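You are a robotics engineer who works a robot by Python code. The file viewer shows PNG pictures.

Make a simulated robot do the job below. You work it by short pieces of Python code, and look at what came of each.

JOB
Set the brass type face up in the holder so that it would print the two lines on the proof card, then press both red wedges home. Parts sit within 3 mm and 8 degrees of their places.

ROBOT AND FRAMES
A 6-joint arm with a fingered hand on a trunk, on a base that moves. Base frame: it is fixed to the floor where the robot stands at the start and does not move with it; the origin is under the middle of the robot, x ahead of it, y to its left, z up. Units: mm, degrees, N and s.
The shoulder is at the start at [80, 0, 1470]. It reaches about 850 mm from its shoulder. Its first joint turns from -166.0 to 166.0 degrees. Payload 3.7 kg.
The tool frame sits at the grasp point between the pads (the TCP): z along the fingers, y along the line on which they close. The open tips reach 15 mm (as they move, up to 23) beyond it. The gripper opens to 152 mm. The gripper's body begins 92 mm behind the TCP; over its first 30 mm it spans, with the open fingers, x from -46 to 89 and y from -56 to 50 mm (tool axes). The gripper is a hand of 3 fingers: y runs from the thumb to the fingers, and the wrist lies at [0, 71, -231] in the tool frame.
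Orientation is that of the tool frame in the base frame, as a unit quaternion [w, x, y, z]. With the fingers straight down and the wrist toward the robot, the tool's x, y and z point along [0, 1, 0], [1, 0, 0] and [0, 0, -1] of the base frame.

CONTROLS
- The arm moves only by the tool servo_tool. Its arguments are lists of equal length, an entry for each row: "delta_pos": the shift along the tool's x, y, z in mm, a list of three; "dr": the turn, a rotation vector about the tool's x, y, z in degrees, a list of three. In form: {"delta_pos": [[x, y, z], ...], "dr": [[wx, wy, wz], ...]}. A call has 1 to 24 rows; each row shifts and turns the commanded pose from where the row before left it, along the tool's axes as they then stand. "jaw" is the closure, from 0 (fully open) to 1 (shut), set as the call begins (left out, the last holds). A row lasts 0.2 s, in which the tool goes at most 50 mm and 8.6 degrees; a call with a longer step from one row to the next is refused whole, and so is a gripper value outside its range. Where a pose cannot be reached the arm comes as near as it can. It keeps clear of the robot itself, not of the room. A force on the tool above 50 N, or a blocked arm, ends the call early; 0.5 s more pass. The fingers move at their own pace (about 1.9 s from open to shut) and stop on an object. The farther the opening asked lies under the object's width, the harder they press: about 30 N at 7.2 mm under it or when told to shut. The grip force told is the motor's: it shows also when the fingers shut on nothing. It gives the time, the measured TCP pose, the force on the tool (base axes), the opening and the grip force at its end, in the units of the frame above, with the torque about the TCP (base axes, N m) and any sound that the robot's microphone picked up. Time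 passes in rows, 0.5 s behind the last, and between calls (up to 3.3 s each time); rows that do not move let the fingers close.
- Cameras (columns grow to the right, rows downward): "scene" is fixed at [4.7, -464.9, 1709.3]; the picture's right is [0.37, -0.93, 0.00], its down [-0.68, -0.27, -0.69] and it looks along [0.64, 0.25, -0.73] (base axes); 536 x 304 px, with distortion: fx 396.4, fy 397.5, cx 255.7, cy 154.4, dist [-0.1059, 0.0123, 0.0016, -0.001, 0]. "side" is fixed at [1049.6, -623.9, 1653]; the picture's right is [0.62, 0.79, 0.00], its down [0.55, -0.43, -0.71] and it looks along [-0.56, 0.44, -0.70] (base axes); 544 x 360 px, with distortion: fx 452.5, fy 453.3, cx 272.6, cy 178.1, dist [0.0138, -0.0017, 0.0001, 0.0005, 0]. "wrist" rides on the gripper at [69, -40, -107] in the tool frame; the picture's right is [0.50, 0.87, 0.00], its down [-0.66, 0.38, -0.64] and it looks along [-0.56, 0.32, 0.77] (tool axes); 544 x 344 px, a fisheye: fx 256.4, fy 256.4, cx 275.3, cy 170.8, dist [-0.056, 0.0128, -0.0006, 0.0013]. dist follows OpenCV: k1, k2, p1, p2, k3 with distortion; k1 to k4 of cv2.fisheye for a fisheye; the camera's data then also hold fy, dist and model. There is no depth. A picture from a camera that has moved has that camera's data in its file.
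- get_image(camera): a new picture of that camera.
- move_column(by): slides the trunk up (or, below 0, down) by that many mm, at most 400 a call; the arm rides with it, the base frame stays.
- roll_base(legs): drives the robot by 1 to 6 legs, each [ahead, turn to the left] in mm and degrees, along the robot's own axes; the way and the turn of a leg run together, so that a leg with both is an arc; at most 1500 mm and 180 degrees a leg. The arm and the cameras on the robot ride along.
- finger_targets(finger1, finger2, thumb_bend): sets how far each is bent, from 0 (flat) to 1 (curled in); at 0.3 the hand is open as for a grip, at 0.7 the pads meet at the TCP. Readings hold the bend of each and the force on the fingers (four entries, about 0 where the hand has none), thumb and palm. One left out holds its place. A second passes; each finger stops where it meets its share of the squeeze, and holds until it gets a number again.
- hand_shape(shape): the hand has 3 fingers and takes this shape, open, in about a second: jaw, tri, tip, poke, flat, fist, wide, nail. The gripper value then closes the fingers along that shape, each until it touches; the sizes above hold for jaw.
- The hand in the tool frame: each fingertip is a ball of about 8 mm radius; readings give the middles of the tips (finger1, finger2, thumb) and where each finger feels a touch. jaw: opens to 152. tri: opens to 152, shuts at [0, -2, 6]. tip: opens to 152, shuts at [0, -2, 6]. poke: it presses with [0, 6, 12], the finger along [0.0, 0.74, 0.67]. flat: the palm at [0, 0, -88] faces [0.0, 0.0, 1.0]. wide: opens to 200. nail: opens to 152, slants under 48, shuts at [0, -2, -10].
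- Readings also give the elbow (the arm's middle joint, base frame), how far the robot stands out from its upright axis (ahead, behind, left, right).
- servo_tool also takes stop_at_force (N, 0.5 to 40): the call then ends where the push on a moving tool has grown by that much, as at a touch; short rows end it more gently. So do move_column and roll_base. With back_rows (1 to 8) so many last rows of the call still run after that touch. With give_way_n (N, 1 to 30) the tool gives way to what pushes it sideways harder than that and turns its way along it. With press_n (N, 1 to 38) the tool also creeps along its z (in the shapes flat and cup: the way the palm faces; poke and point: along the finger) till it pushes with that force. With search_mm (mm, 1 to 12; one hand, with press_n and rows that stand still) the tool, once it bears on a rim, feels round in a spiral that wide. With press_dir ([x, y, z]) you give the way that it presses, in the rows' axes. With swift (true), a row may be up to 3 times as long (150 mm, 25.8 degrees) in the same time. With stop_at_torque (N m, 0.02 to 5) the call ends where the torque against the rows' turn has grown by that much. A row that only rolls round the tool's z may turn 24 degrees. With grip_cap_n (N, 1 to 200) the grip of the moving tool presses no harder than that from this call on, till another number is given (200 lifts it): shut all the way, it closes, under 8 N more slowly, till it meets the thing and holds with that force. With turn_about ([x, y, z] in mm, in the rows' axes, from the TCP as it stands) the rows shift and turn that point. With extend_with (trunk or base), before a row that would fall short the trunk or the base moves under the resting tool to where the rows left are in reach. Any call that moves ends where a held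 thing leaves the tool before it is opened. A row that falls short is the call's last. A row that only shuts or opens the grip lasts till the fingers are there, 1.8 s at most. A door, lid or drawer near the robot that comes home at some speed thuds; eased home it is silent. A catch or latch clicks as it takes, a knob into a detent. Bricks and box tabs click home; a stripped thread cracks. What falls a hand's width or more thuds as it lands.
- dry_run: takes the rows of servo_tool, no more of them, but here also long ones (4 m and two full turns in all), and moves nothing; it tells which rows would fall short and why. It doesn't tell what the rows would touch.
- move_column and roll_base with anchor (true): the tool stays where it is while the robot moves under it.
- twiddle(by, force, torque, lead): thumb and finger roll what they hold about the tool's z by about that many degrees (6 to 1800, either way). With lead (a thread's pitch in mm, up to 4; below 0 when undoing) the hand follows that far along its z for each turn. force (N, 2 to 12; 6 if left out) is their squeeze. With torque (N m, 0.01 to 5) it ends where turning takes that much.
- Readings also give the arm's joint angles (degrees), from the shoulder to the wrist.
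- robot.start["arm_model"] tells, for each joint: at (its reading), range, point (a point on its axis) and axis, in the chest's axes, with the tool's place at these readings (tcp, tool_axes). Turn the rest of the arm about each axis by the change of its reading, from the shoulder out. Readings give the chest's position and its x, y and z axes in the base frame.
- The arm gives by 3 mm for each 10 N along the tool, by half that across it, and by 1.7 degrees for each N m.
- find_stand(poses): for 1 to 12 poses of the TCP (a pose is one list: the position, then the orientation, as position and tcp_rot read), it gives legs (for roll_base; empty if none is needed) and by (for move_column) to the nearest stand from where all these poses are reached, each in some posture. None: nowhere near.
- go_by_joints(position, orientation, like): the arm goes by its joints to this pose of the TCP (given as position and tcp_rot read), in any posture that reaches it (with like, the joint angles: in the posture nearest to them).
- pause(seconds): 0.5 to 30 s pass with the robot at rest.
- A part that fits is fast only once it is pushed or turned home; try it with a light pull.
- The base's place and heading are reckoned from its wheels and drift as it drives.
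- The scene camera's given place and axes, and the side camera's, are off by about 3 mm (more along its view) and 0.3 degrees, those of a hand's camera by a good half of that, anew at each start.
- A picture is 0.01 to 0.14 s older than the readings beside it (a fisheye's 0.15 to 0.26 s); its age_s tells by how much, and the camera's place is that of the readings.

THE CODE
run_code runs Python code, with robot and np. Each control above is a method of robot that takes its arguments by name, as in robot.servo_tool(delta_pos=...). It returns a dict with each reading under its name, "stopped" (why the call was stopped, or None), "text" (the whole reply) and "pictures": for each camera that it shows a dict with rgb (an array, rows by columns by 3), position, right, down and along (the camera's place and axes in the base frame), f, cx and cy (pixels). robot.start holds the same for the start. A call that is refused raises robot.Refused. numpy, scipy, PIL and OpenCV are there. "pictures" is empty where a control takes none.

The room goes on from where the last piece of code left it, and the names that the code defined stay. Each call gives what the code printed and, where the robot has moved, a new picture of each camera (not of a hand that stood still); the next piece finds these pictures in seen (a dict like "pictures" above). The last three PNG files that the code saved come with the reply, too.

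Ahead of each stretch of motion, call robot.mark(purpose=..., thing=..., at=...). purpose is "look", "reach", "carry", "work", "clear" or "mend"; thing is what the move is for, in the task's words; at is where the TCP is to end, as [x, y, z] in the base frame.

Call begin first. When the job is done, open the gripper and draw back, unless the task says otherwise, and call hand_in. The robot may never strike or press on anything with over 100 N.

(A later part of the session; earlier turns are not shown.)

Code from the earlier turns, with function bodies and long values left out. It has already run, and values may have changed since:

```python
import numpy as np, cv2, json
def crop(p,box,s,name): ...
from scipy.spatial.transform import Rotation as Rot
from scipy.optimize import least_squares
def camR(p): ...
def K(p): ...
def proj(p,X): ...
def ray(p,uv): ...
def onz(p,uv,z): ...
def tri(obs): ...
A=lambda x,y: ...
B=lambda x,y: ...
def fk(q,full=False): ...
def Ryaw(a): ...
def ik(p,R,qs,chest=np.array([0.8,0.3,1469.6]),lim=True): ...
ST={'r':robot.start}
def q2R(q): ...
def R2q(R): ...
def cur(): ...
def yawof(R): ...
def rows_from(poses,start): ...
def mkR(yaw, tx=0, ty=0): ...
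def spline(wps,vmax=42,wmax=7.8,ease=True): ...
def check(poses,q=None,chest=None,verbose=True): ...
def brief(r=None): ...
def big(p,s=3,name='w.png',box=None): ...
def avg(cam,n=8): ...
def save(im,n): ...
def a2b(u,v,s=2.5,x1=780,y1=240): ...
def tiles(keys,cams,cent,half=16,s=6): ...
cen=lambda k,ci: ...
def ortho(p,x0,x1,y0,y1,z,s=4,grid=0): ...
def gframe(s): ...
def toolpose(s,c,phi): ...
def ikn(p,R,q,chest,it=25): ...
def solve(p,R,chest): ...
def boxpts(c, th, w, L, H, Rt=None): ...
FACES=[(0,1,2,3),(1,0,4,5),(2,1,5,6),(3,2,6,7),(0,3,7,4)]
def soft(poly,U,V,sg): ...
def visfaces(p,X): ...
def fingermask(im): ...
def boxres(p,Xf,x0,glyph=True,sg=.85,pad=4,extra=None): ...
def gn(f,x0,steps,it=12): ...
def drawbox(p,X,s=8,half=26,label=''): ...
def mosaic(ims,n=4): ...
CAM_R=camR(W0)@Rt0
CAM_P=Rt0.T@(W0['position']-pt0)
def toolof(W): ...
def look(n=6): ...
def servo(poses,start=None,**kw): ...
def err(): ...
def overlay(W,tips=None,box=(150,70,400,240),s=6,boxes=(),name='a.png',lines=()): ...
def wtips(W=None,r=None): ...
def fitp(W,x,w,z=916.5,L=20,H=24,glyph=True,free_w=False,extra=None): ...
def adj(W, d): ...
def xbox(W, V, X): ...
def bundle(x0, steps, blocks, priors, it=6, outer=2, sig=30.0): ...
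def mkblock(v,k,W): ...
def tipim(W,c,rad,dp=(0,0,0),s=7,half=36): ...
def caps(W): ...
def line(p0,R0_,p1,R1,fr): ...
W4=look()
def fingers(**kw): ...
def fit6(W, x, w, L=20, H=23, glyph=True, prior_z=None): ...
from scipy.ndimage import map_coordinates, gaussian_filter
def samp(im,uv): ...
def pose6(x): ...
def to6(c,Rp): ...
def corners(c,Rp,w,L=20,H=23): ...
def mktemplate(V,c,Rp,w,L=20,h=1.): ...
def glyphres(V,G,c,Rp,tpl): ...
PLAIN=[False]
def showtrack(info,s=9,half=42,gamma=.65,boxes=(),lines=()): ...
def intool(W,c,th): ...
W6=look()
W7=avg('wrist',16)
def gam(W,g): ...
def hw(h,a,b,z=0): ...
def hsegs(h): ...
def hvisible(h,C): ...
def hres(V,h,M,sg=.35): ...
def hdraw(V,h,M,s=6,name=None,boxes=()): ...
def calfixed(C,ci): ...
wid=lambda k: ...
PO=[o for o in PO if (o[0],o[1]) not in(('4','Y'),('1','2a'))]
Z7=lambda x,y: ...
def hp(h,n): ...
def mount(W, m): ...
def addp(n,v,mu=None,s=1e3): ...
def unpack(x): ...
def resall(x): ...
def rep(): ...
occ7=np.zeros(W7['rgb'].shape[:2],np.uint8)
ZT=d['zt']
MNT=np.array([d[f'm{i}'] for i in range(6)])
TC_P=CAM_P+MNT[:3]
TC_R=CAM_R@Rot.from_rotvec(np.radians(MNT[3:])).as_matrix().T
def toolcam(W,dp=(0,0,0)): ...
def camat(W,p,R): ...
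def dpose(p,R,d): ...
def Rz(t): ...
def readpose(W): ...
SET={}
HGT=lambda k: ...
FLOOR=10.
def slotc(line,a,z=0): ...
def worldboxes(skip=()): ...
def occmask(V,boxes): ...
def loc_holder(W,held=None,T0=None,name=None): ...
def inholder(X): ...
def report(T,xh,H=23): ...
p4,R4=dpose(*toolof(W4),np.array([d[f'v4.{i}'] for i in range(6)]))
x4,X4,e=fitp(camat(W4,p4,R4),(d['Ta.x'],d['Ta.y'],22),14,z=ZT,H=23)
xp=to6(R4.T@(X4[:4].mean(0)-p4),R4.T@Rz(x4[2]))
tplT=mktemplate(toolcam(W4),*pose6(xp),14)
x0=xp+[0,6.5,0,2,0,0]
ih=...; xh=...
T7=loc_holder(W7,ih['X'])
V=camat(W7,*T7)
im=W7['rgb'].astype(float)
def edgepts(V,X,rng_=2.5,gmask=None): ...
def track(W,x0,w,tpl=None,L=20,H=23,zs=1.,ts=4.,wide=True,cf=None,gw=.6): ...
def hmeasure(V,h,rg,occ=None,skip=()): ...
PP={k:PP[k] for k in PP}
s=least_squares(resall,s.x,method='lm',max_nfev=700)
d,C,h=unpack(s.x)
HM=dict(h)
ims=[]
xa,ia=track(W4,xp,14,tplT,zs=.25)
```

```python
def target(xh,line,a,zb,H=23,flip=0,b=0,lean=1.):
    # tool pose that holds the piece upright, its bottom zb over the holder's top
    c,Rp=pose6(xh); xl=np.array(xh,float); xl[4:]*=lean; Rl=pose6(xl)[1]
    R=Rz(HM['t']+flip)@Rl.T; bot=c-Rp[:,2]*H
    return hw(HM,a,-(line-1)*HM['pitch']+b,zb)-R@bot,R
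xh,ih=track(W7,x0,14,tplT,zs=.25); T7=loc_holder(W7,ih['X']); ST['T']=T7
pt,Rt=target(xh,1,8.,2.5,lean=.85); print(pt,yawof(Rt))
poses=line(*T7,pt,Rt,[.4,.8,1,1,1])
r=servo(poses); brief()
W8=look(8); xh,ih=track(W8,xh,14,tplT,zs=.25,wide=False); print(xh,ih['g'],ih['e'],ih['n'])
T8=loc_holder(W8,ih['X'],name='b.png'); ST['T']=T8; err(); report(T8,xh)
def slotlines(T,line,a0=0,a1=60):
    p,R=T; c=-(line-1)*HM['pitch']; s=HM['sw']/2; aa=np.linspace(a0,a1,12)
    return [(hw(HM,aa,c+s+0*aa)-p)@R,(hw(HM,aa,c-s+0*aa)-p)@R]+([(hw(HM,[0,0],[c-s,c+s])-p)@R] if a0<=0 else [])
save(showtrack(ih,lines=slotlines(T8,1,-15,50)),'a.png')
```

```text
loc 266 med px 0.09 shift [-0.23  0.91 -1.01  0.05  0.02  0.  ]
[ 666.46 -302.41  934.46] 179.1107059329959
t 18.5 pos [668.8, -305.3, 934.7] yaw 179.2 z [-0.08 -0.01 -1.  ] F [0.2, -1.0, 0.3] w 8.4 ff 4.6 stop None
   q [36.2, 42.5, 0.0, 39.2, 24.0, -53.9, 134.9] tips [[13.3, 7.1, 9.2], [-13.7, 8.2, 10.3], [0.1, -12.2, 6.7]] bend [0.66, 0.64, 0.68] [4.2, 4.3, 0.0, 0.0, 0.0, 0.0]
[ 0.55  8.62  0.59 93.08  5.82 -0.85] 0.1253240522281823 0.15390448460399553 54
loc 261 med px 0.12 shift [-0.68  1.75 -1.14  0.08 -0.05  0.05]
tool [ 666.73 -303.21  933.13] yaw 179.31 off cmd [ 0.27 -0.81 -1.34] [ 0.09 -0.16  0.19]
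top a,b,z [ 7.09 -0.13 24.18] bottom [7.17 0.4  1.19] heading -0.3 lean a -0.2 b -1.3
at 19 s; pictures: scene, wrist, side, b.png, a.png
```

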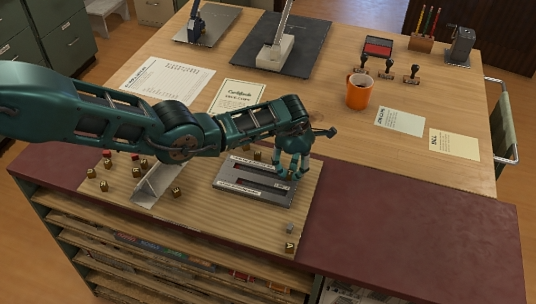

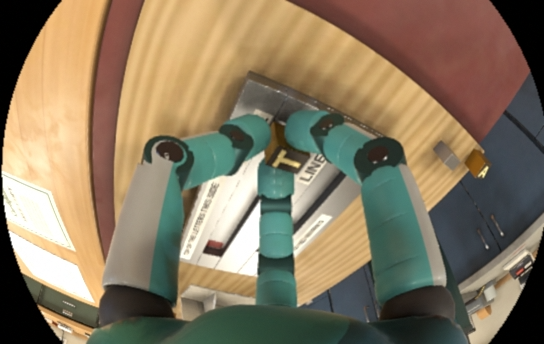

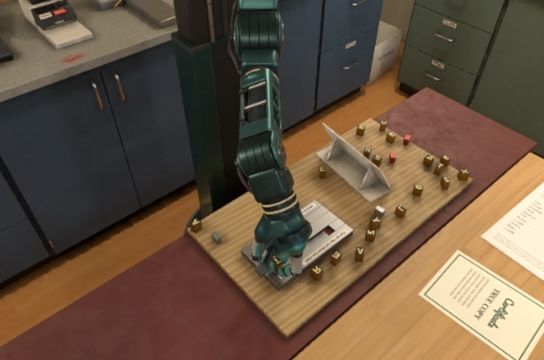

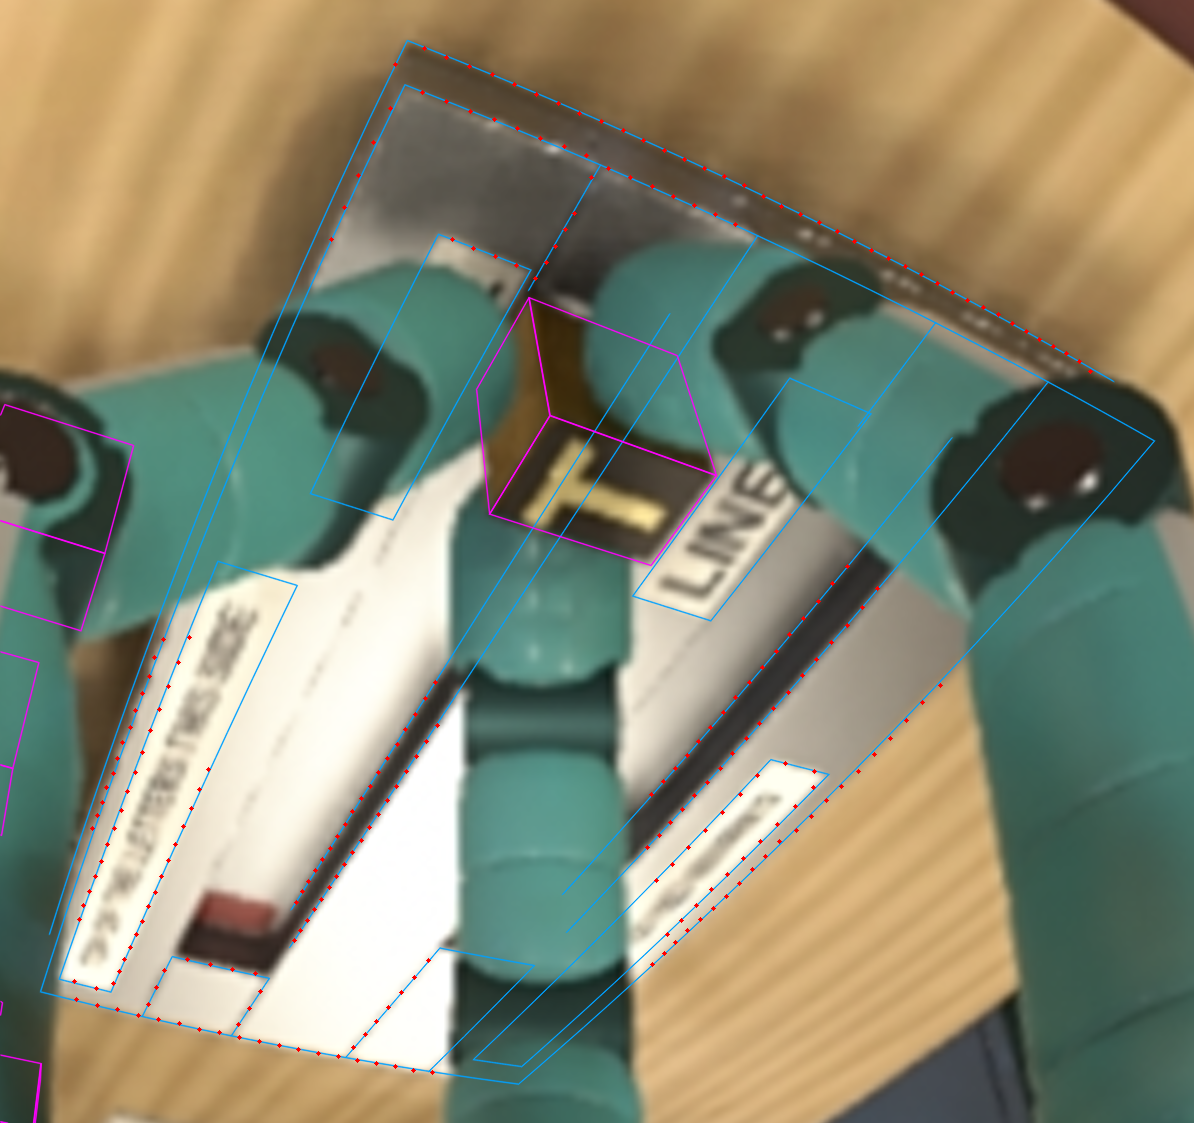

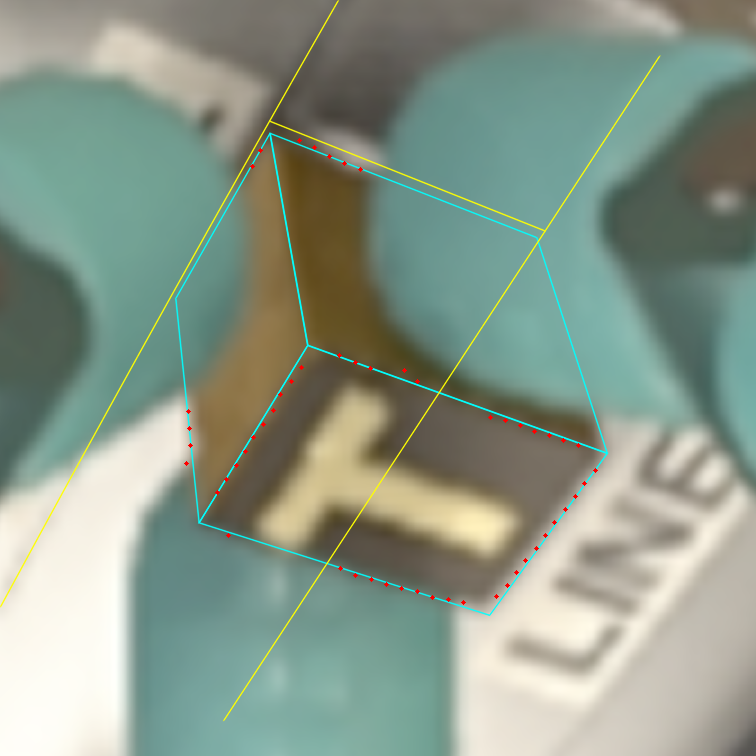

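```python
def hvec(a=0,b=0,z=0): return hw(HM,a,b,z)-hw(HM,0,0,0)
p,R=ST['T']; c=hvec(1.1,-.35,0)
poses=[(p+c+[0,0,-z],R) for z in (0,1.2,2.6,4,5.2,5.2)]
r=servo(poses,stop_at_force=3); brief(); print(r['text'])
W9=look(8); xh,ih=track(W9,xh,14,tplT,zs=.6,wide=False); print(xh,ih['g'],ih['e'],ih['n'])
T9=loc_holder(W9,ih['X']); ST['T']=T9; err(); report(T9,xh)
save(showtrack(ih,lines=slotlines(T9,1,-15,50)),'a.png')
```

```text
t 19.9 pos [667.9, -303.1, 929.9] yaw 179.2 z [-0.08 -0.01 -1.  ] F [-0.3, -0.7, -0.3] w 8.5 ff 4.2 stop None
   q [36.0, 42.7, 0.0, 37.7, 24.3, -52.6, 134.4] tips [[13.3, 7.1, 9.2], [-13.7, 8.2, 10.3], [0.1, -12.2, 6.7]] bend [0.66, 0.64, 0.68] [4.3, 4.4, 0.1, 0.0, 0.0, 0.0]
time: 19.9
position: [667.9, -303.1, 929.9]
tcp_rot: [-0.032, -0.702, 0.711, 0.025]
force: [-0.3, -0.7, -0.3]
wrist_torque: [0.0, 0.01, 0.04]
gripper_width: 8.5
finger_force: 4.2
shape: fingers
bend: [0.66, 0.64, 0.68]
finger forces: [4.3, 4.4, 0.1, 0.0, 0.0, 0.0]
fingertips: [[13.3, 7.1, 9.2], [-13.7, 8.2, 10.3], [0.1, -12.2, 6.7]]
touch: [[6.3, 8.0, 9.7], [-8.0, 8.2, 9.9], -]
joint angles: [36.0, 42.7, 0.0, 37.7, 24.3, -52.6, 134.4]
elbow: [411.7, -150.4, 1242.8]
joints allow a turn about the tool's z of: [20.0, -10.0]
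trunk travel left (down, up): [-830.0, 10.0]
robot x, y, heading: [123.5, -2.5, 0.1]
stands out: [614.0, 268.0, 304.0, 398.0]
chest position: [123.3, 0.1, 1470.3]
chest axes: [[1.0, 0.0007, 0.0], [-0.0007, 1.0, 0.0], [0.0, 0.0, 1.0]]
[ 0.34  9.21  0.94 92.83  7.96 -0.96] 0.12918994912370782 0.17712944895504945 56
loc 276 med px 0.12 shift [-0.16  1.43 -0.82  0.01 -0.06 -0.02]
tool [ 667.41 -300.95  928.93] yaw 179.27 off cmd [1.08 1.18 1.01] [-0.02  0.01 -0.04]
top a,b,z [ 9.58  0.06 19.69] bottom [ 9.64  1.44 -3.27] heading -0.6 lean a -0.2 b -3.4
at 20 s; pictures: scene, wrist, side, a.png
```

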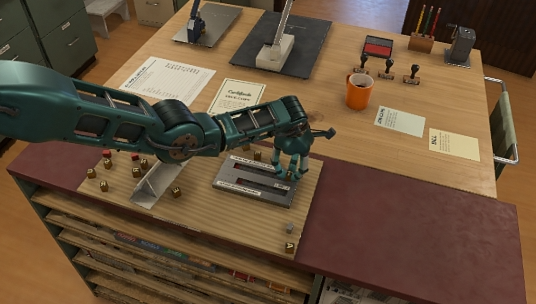

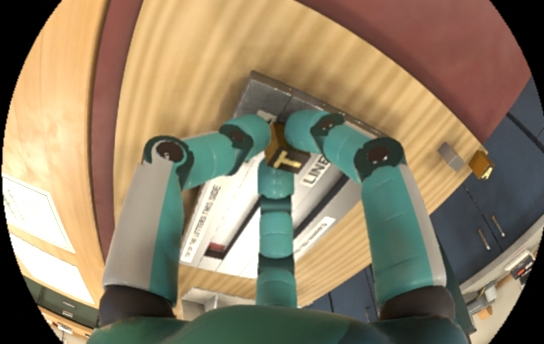

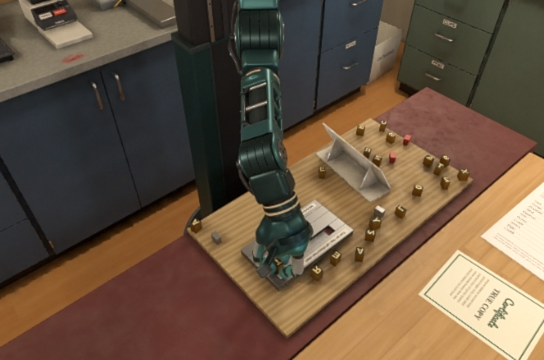

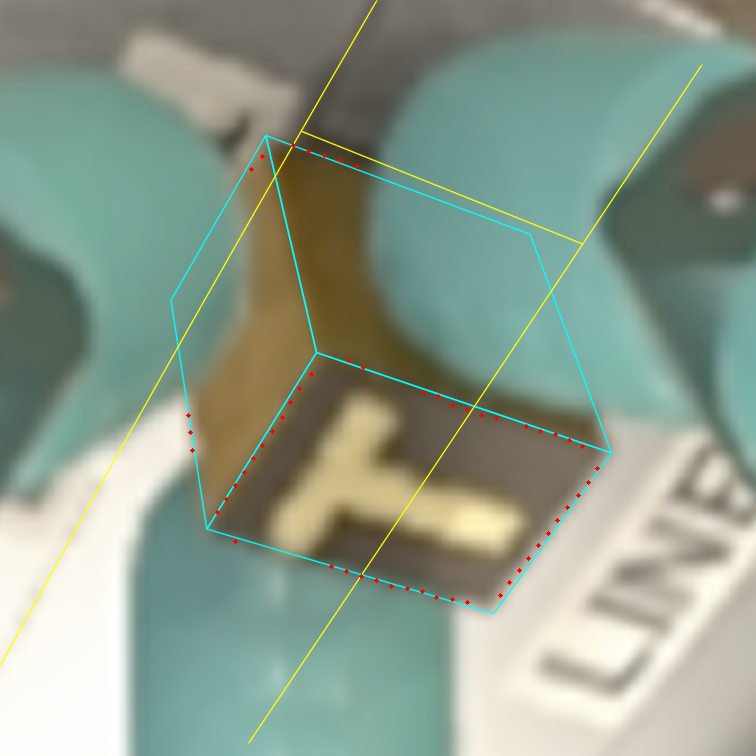

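```python
p,R=ST['T']; c=hvec(-2.6,-.4,-1.2)
r=servo([(p+c*f,R) for f in (.5,1,1,1)],stop_at_force=2.5); brief()
W10=look(6); xh,ih=track(W10,xh,14,tplT,zs=.6,wide=False); print(xh,ih['g'],ih['e'],ih['n'])
T10=loc_holder(W10,ih['X']); ST['T']=T10; err(); report(T10,xh)
save(showtrack(ih,lines=slotlines(T10,1,-15,50)),'a.png')
```

```text
t 21.3 pos [667.5, -305.5, 929.8] yaw 179.2 z [-0.08 -0.01 -1.  ] F [0.3, 1.0, 0.8] w 8.3 ff 4.8 stop stopped in row 4: the force on the tool changed by as much as was asked; the commanded pose now lies on the row's line, as far along as the tool got
   q [36.2, 43.1, 0.0, 36.7, 24.6, -52.2, 133.9] tips [[13.3, 7.1, 9.2], [-13.7, 8.2, 10.3], [0.1, -12.2, 6.7]] bend [0.66, 0.64, 0.68] [4.4, 5.0, 0.0, 0.0, 0.0, 0.0]
[ 0.33  9.67  0.74 93.55 11.15 -1.32] 0.13095441578647157 0.2328572723684114 53
loc 259 med px 0.11 shift [-0.36  2.32 -0.39  0.01 -0.08 -0.  ]
tool [ 666.66 -302.73  928.25] yaw 179.26 off cmd [-0.48  0.84  0.51] [ 0.01 -0.05 -0.01]
top a,b,z [ 7.87 -1.22 19.22] bottom [ 8.01  1.46 -3.62] heading 0.1 lean a -0.3 b -6.7
at 21 s; pictures: scene, wrist, side, a.png
```

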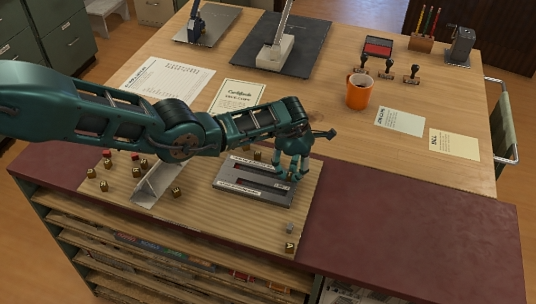

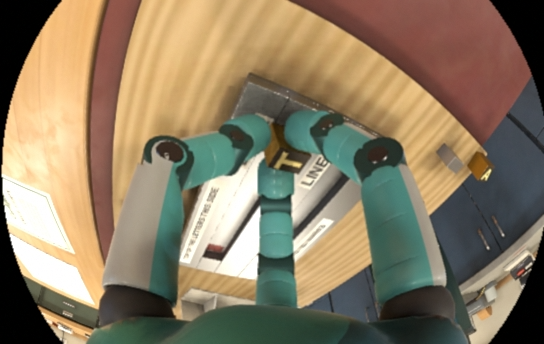

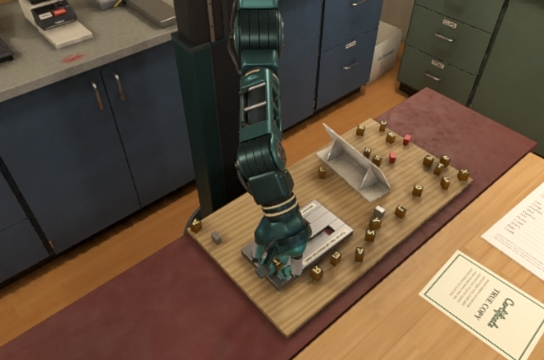

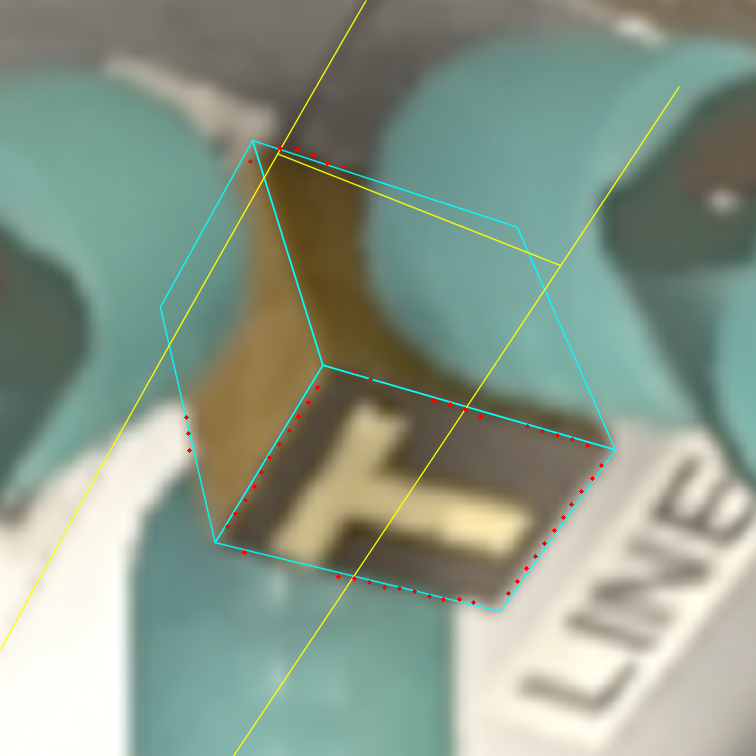

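```python
W10=avg('wrist',24)
def zoom(W,box,s,g=.6,T=None,lines=()):
    x0,y0,x1,y1=box; M=np.array([[s,0,-s*x0],[0,s,-s*y0]],float)
    im=cv2.warpAffine((255*(W['rgb']/255.)**g).astype(np.uint8),M,(int((x1-x0)*s),int((y1-y0)*s)),flags=cv2.INTER_CUBIC)
    for Xl in lines: cv2.polylines(im,[np.round((proj(toolcam(W),np.array(Xl))@M[:,:2].T+M[:,2])*16).astype(np.int32)],False,(255,255,0),1,cv2.LINE_AA,4)
    return im
b=(255,100,300,150)
save(np.vstack([np.hstack([zoom(W,b,11) for W in (W8,W9,W10)]),np.hstack([zoom(W,b,11,lines=slotlines(T,1,-15,50)) for W,T in ((W8,T8),(W9,T9),(W10,T10))])]),'a.png')
D=avg('side',16); S=avg('scene',16)
save(np.hstack([zoom(D,(255,240,305,290),14),zoom(S,(270,145,320,195),14)]),'b.png')
```

```text
at 21 s; pictures: a.png, b.png
```

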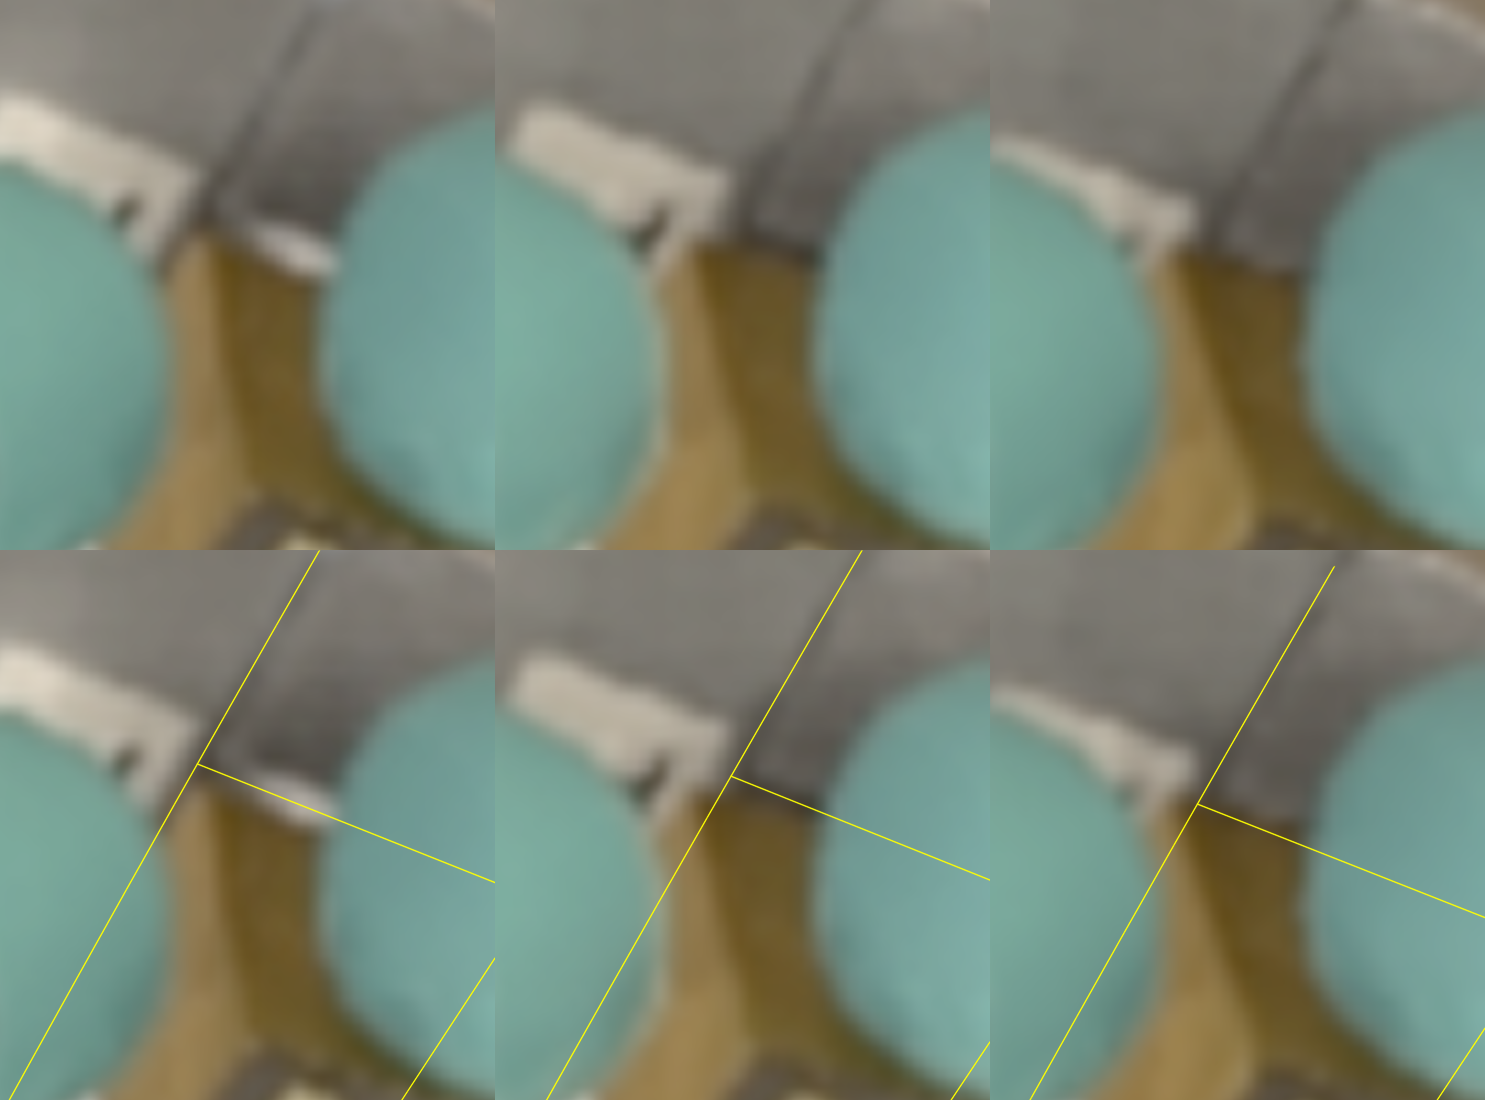

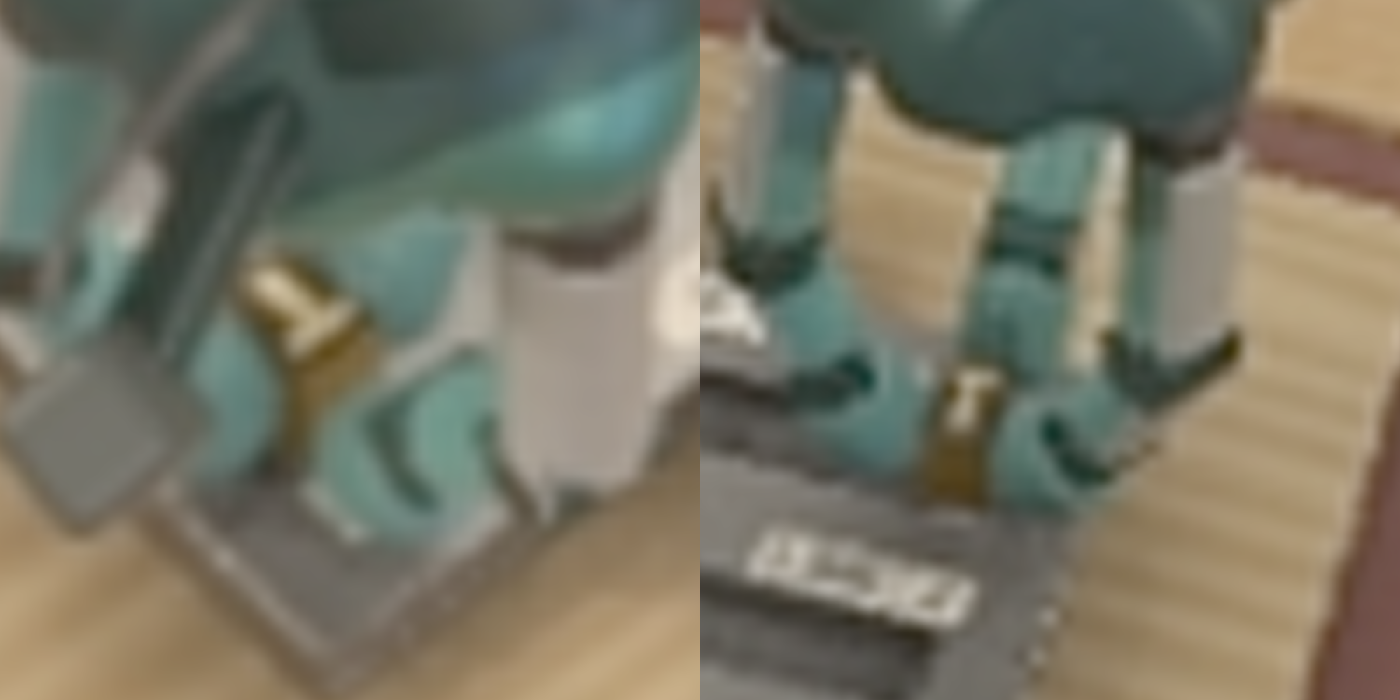

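```python
def edgefit(V,x,Xf,steps,pri=None,gm=None,rgs=(2.5,1.5,1.5)):
    x=np.array(x,float)
    for rg in rgs:
        EP=edgepts(V,Xf(x),rg,gm)
        I=np.array([e[0] for e in EP]);J=np.array([e[1] for e in EP]);S=np.array([e[2] for e in EP])[:,None];N=np.array([e[3] for e in EP]);U=np.array([e[4] for e in EP]);Wt=np.array([e[5] for e in EP])
        def er(x):
            X=Xf(x); d=((proj(V,X[I]+(X[J]-X[I])*S)-U)*N).sum(1)/.5
            return np.r_[np.sign(d)*np.sqrt(4*np.log1p(d*d/4))*Wt,pri(x) if pri else []]
        x,_=gn(er,x,steps)
    return x,dict(V=V,X=Xf(x),U=U,e=np.median(np.abs(er(x)))*.5,n=len(U))
def glyphmask(V,X):
    t=occmask(V,[X[:4]]); im=V['rgb'].astype(int); t=cv2.dilate(t.astype(np.uint8),np.ones((3,3)))>0
    top=im[...,1][t]; g=(im[...,1]>max(150,np.percentile(top,88)*.85))&(im[...,0]-im[...,1]<32)&t
    return cv2.dilate(g.astype(np.uint8),cv2.getStructuringElement(cv2.MORPH_ELLIPSE,(5,5)))>0
ims=[]; PLAIN[0]=False
PPa={**PP,'Ta':[d['Ta.x'],d['Ta.y'],22]}
for v,k in [('4','Ta'),('4','0'),('4','2b'),('4','L'),('3','Ta'),('3','L'),('3','Y'),('7','Ab'),('4','sp1'),('7','sp2')]:
    V=C[v]; sp=k.startswith('sp'); PLAIN[0]=sp; z=d['zt']+(d['dsp'] if sp else 0)
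    Xf=lambda x:corners(np.array([x[0],x[1],z]),Rz(x[2]),x[3],x[4],x[5]); x=np.r_[PPa[k],wid(k),20,22-2.7*sp]
    x,inf=edgefit(V,x,Xf,[.1,.1,.5,.1,.1,.1],gm=None if sp else glyphmask(V,Xf(x))); print(v,k,x,round(inf['e'],2),inf['n']); ims.append(showtrack(inf,s=5,half=30))
save(mosaic(ims,5),'a.png')
```

```text
4 Ta [724.43 100.57  22.36  14.03  19.63  22.21] 0.13 95
4 0 [690.98  82.66  31.14  11.61  19.3   22.4 ] 0.12 66
4 2b [714.32 153.05 146.66  11.78  19.57  22.48] 0.14 67
4 L [708.9    2.97   2.31  12.33  19.36  21.95] 0.07 83
3 Ta [724.15 100.65  21.33  14.05  19.44  22.57] 0.08 75
3 L [708.76   2.86   2.79  12.42  19.38  22.14] 0.07 60
3 Y [697.33 -65.8   72.49  15.45  19.05  22.44] 0.12 66
7 Ab [ 466.09 -369.63  -70.78   14.5    19.64   22.27] 0.07 32
4 sp1 [679.67 -32.7    9.73  11.91  19.68  19.4 ] 0.07 69
7 sp2 [ 519.12 -352.86    1.96   11.57   21.35   18.57] 0.09 52
at 21 s; pictures: a.png
```

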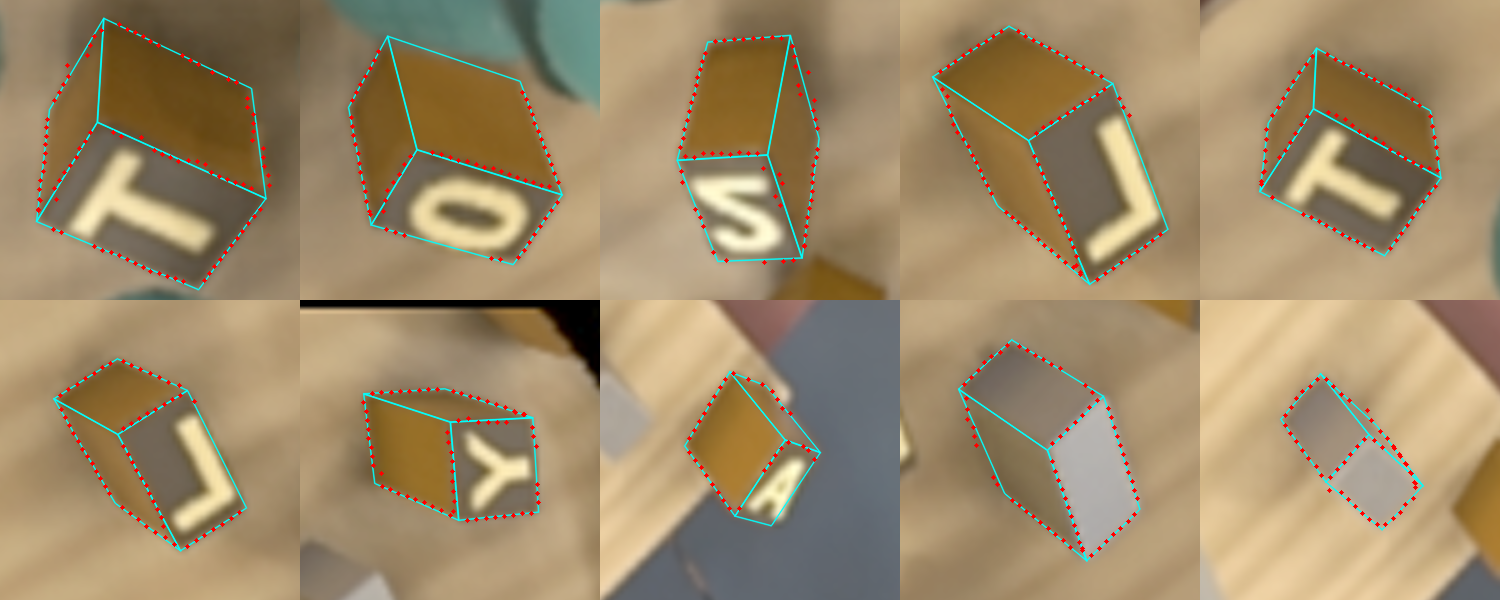

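```python
HT=22.3; LT=19.7
HGT=lambda k:19.4 if k.startswith('sp') else HT
for z0 in (.6,0,-.8):
    print('z',z0)
    for W,T in ((W8,T8),(W9,T9),(W10,T10)):
        xq=xh.copy(); xq[2]=z0; xq[0]-=.65*(z0-xh[2]); xq[1]+=.45*(z0-xh[2]); xq[3]=8 if W is not W10 else 11; xq[3]=93; xq[4]={id(W8):6,id(W9):8,id(W10):11}[id(W)]
        xq,iq=track(W,xq,14,tplT,zs=.05,wide=False,H=HT,L=LT); Xh=inholder(T[0]+iq['X']@T[1].T); print(xq,round(iq['e'],2),'far foot',Xh[4:6].mean(0),'near foot',Xh[6:8].mean(0))
```

```text
z 0.6
[ 0.56  8.62  0.59 92.96  5.88 -0.24] 0.13 far foot [ 6.86 10.24  2.12] near foot [ 7.01 -9.46  1.66]
[ 0.56  9.06  0.6  92.73  8.23 -0.8 ] 0.14 far foot [ 9.22 11.49 -1.6 ] near foot [ 9.46 -8.17 -2.87]
[ 0.43  9.6   0.59 93.58 11.1  -1.3 ] 0.18 far foot [ 7.92 11.22 -1.64] near foot [ 7.88 -8.35 -3.92]
z 0
[ 0.94  8.37 -0.01 93.    6.05 -0.29] 0.15 far foot [ 6.49 10.58  2.73] near foot [ 6.62 -9.11  2.21]
[ 0.95  8.8  -0.   92.73  8.31 -0.57] 0.16 far foot [ 8.74 11.79 -1.01] near foot [ 8.97 -7.86 -2.3 ]
[ 0.82  9.34 -0.   93.53 11.27 -1.11] 0.19 far foot [ 7.43 11.56 -1.03] near foot [ 7.4  -8.   -3.36]
z -0.8
[ 1.46  8.03 -0.8  93.06  6.19 -0.5 ] 0.14 far foot [ 6.04 11.01  3.52] near foot [ 6.16 -8.68  2.95]
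[ 1.46  8.46 -0.8  92.76  8.46 -0.39] 0.18 far foot [ 8.14 12.22 -0.21] near foot [ 8.36 -7.44 -1.55]
[ 1.33  8.99 -0.8  93.5  11.53 -0.93] 0.2 far foot [ 6.82 12.03 -0.2 ] near foot [ 6.8  -7.52 -2.62]
at 21 s; pictures: none, as the robot has not moved
```

```python
xh=xq.copy(); xh[2]=-.9
robot.mark(purpose='mend',thing='brass type T',at=[664,-302,925])
p,R=ST['T']
r=servo([(p+hvec(.3,-.3,1.2),R),(p+hvec(.6,-1.6,1.3),R),(p+hvec(.6,-2.5,1.2),R),(p+hvec(.6,-2.5,1.2),R)]); brief()
def state(xh,w,tpl,line=1,H=None,show=True,n=6,zs=.05):
    W=look(n); H=H or HT; xq,iq=track(W,xh,w,tpl,zs=zs,wide=False,H=H,L=LT); T=loc_holder(W,iq['X']); ST['T']=T; err()
    Xh=inholder(T[0]+iq['X']@T[1].T); f=np.argsort(-Xh[4:,1])+4
    print('in hand',xq,'e %.2f'%iq['e'],'far foot',Xh[f[:2]].mean(0),'near foot',Xh[f[2:]].mean(0)); report(T,xq,H)
    a=Xh[:,0].mean()
    if show: save(showtrack(iq,lines=slotlines(T,line,a-25,a+40)),'a.png')
    return xq
xh=state(xh,14,tplT)
ST['r']=robot.pause(seconds=.7); xh=state(xh,14,tplT)
```

```text
t 22.5 pos [664.9, -304.6, 930.2] yaw 179.2 z [-0.08 -0.01 -1.  ] F [0.2, 0.5, -1.3] w 8.3 ff 4.4 stop None
   q [36.4, 42.3, 0.0, 38.6, 24.4, -53.1, 134.2] tips [[13.3, 7.1, 9.2], [-13.7, 8.2, 10.3], [0.1, -12.2, 6.7]] bend [0.66, 0.64, 0.68] [4.4, 5.1, 0.0, 0.0, 0.1, 0.1]
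loc 244 med px 0.11 shift [-0.05  1.51 -0.99  0.02 -0.08 -0.06]
tool [ 664.37 -302.88  928.26] yaw 179.24 off cmd [ 0.24 -0.63 -1.19] [-0.    0.03 -0.02]
in hand [ 1.52  8.32 -0.9  93.46  9.04 -1.45] e 0.14 far foot [ 6.8   9.49 -0.66] near foot [  6.82 -10.15  -2.23]
top a,b,z [ 6.58 -2.1  20.78] bottom [ 6.81 -0.33 -1.44] heading -0.1 lean a -0.6 b -4.6
loc 243 med px 0.12 shift [-0.01  1.54 -0.57 -0.02 -0.06 -0.05]
tool [ 664.43 -302.8   928.79] yaw 179.25 off cmd [ 0.3  -0.55 -0.66] [-0.03  0.05 -0.01]
in hand [ 1.58  8.24 -0.9  93.51  8.22 -1.27] e 0.13 far foot [ 6.76  9.31 -0.3 ] near foot [  6.75 -10.35  -1.58]
top a,b,z [ 6.59 -1.96 21.31] bottom [ 6.76 -0.52 -0.94] heading 0.0 lean a -0.4 b -3.7
at 23 s; pictures: scene, wrist, side, a.png
```

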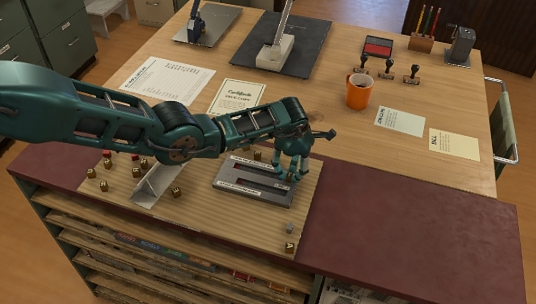

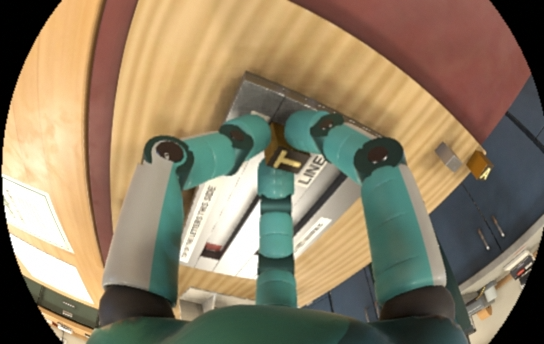

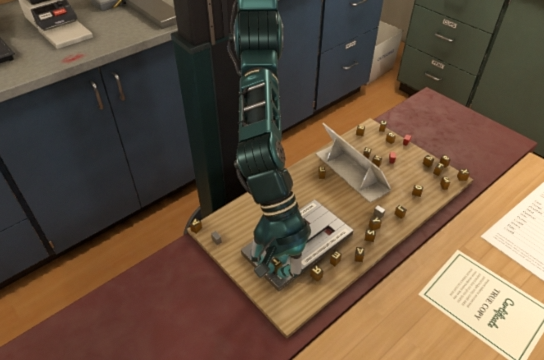

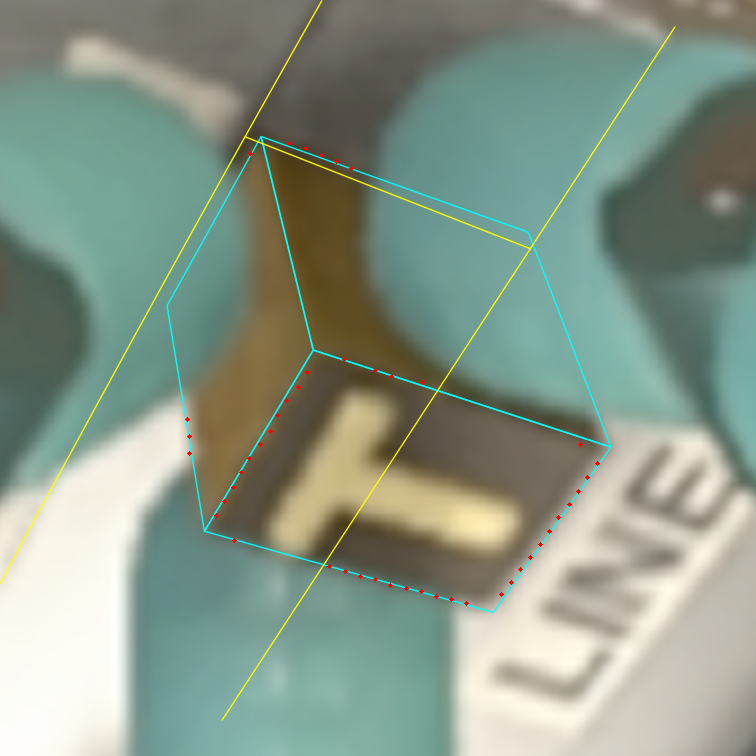

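```python
p,R=ST['T']
path=[(1,.3,-1.2),(5,.5,-1.6),(10,.6,-1.7),(15,.7,-1.9),(19,.8,-2.6),(21,1.1,-4),(21,1.4,-5.4),(21,1.6,-6.6),(21,1.6,-6.6)]
robot.mark(purpose='carry',thing='brass type T',at=(p+hvec(*path[-1])).round(1).tolist())
r=servo([(p+hvec(*c),R) for c in path],stop_at_force=3.5); brief(); print(r.get('touch'))
xh=state(xh,14,tplT,zs=.4)
```

```text
t 25.5 pos [665.5, -283.7, 924.0] yaw 179.2 z [-0.08 -0.01 -1.  ] F [-0.5, 1.0, 3.5] w 8.1 ff 6.3 stop None
   q [34.3, 38.9, 0.0, 43.9, 22.7, -54.1, 137.5] tips [[13.3, 7.1, 9.2], [-13.7, 8.2, 10.3], [-0.9, -11.4, 4.5]] bend [0.66, 0.64, 0.67] [4.5, 4.5, 0.1, 0.0, 3.1, 0.1]
[[5.7, 8.3, 8.6], [-8.7, 7.2, 10.0], [-3.5, -11.6, 14.4]]
loc 363 med px 0.12 shift [-0.33  1.37 -0.91  0.07 -0.02  0.01]
tool [ 665.35 -281.64  923.23] yaw 179.27 off cmd [0.32 0.1  1.04] [ 0.02 -0.1   0.02]
in hand [ 1.19  8.06 -0.68 93.26  3.14 -0.82] e 0.14 far foot [28.14  9.49 -7.01] near foot [ 28.2  -10.2   -6.57]
top a,b,z [28.05  0.14 15.5 ] bottom [28.17 -0.36 -6.79] heading -0.2 lean a -0.3 b 1.3
at 25 s; pictures: scene, wrist, side, a.png
```

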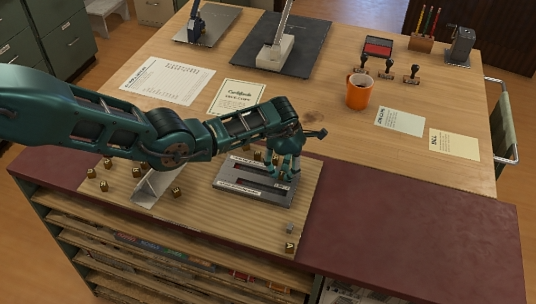

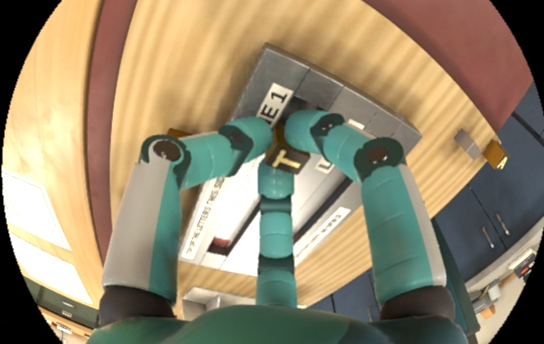

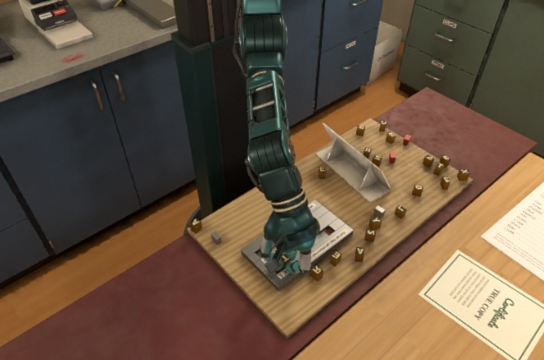

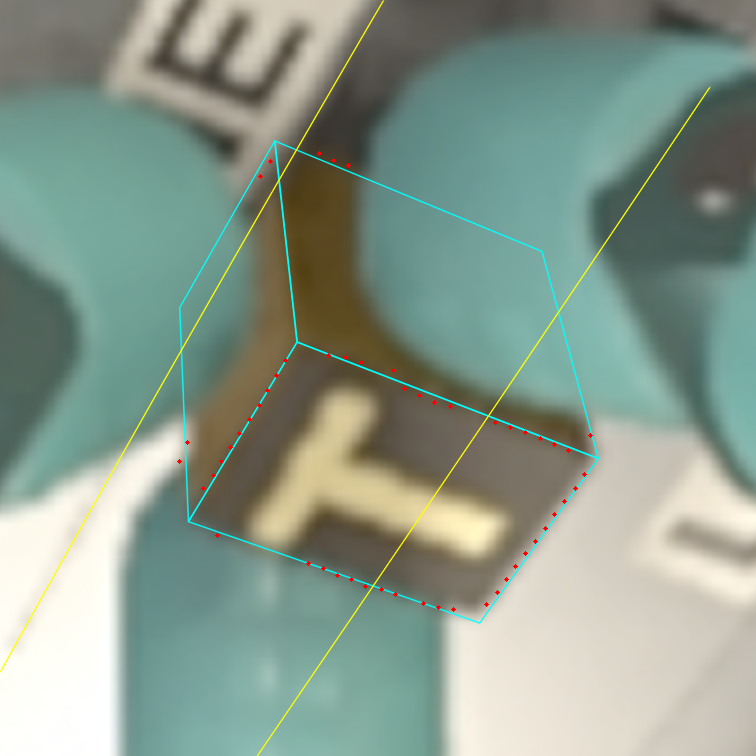

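```python
r=fingers(finger1=.635,finger2=.635,thumb_bend=.64); print(r['text'])
xq=xh.copy(); xq[2]+=2.5
W=look(); xq,iq=track(W,xq,14,tplT,zs=1.5,H=HT,L=LT); T=loc_holder(W,iq['X']); ST['T']=T; err(); print(xq); report(T,xq,HT)
save(showtrack(iq,lines=slotlines(T,1,-15,60)),'a.png')
```

```text
time: 26.8
position: [667.3, -284.2, 924.6]
tcp_rot: [-0.031, -0.702, 0.711, 0.022]
force: [0.9, -0.3, 1.9]
mean force: [0.08, 0.13, 2.16]
wrist_torque: [0.0, -0.05, -0.01]
gripper_width: 12.9
finger_force: 1.2
shape: fingers
bend: [0.64, 0.63, 0.67]
finger forces: [0.1, 0.1, 0.1, 0.1, 2.4, 0.0]
fingertips: [[16.0, 8.6, 9.4], [-17.2, 10.1, 10.2], [0.1, -12.2, 6.3]]
touch: [-, -, [-4.2, -15.2, 16.2]]
joint angles: [34.3, 39.0, 0.0, 44.1, 22.8, -54.1, 137.5]
elbow: [403.3, -136.4, 1225.0]
trunk travel left (down, up): [-830.0, 10.0]
robot x, y, heading: [123.5, -2.5, 0.1]
stands out: [613.0, 268.0, 304.0, 378.0]
chest position: [123.4, 0.3, 1470.3]
chest axes: [[1.0, 0.0009, 0.0], [-0.0009, 1.0, -0.0001], [0.0, 0.0001, 1.0]]
loc 377 med px 0.13 shift [ 0.37  1.88 -0.59  0.03 -0.05  0.01]
tool [ 666.75 -281.63  924.43] yaw 179.25 off cmd [1.73 0.11 2.25] [-0.05 -0.3   0.  ]
[ 1.16 10.31  6.21 92.01  0.42 -4.72]
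top a,b,z [28.12 -1.2   9.97] bottom [ 29.78  -2.59 -12.22] heading -1.5 lean a -4.3 b 3.6
at 27 s; pictures: scene, wrist, side, a.png
```

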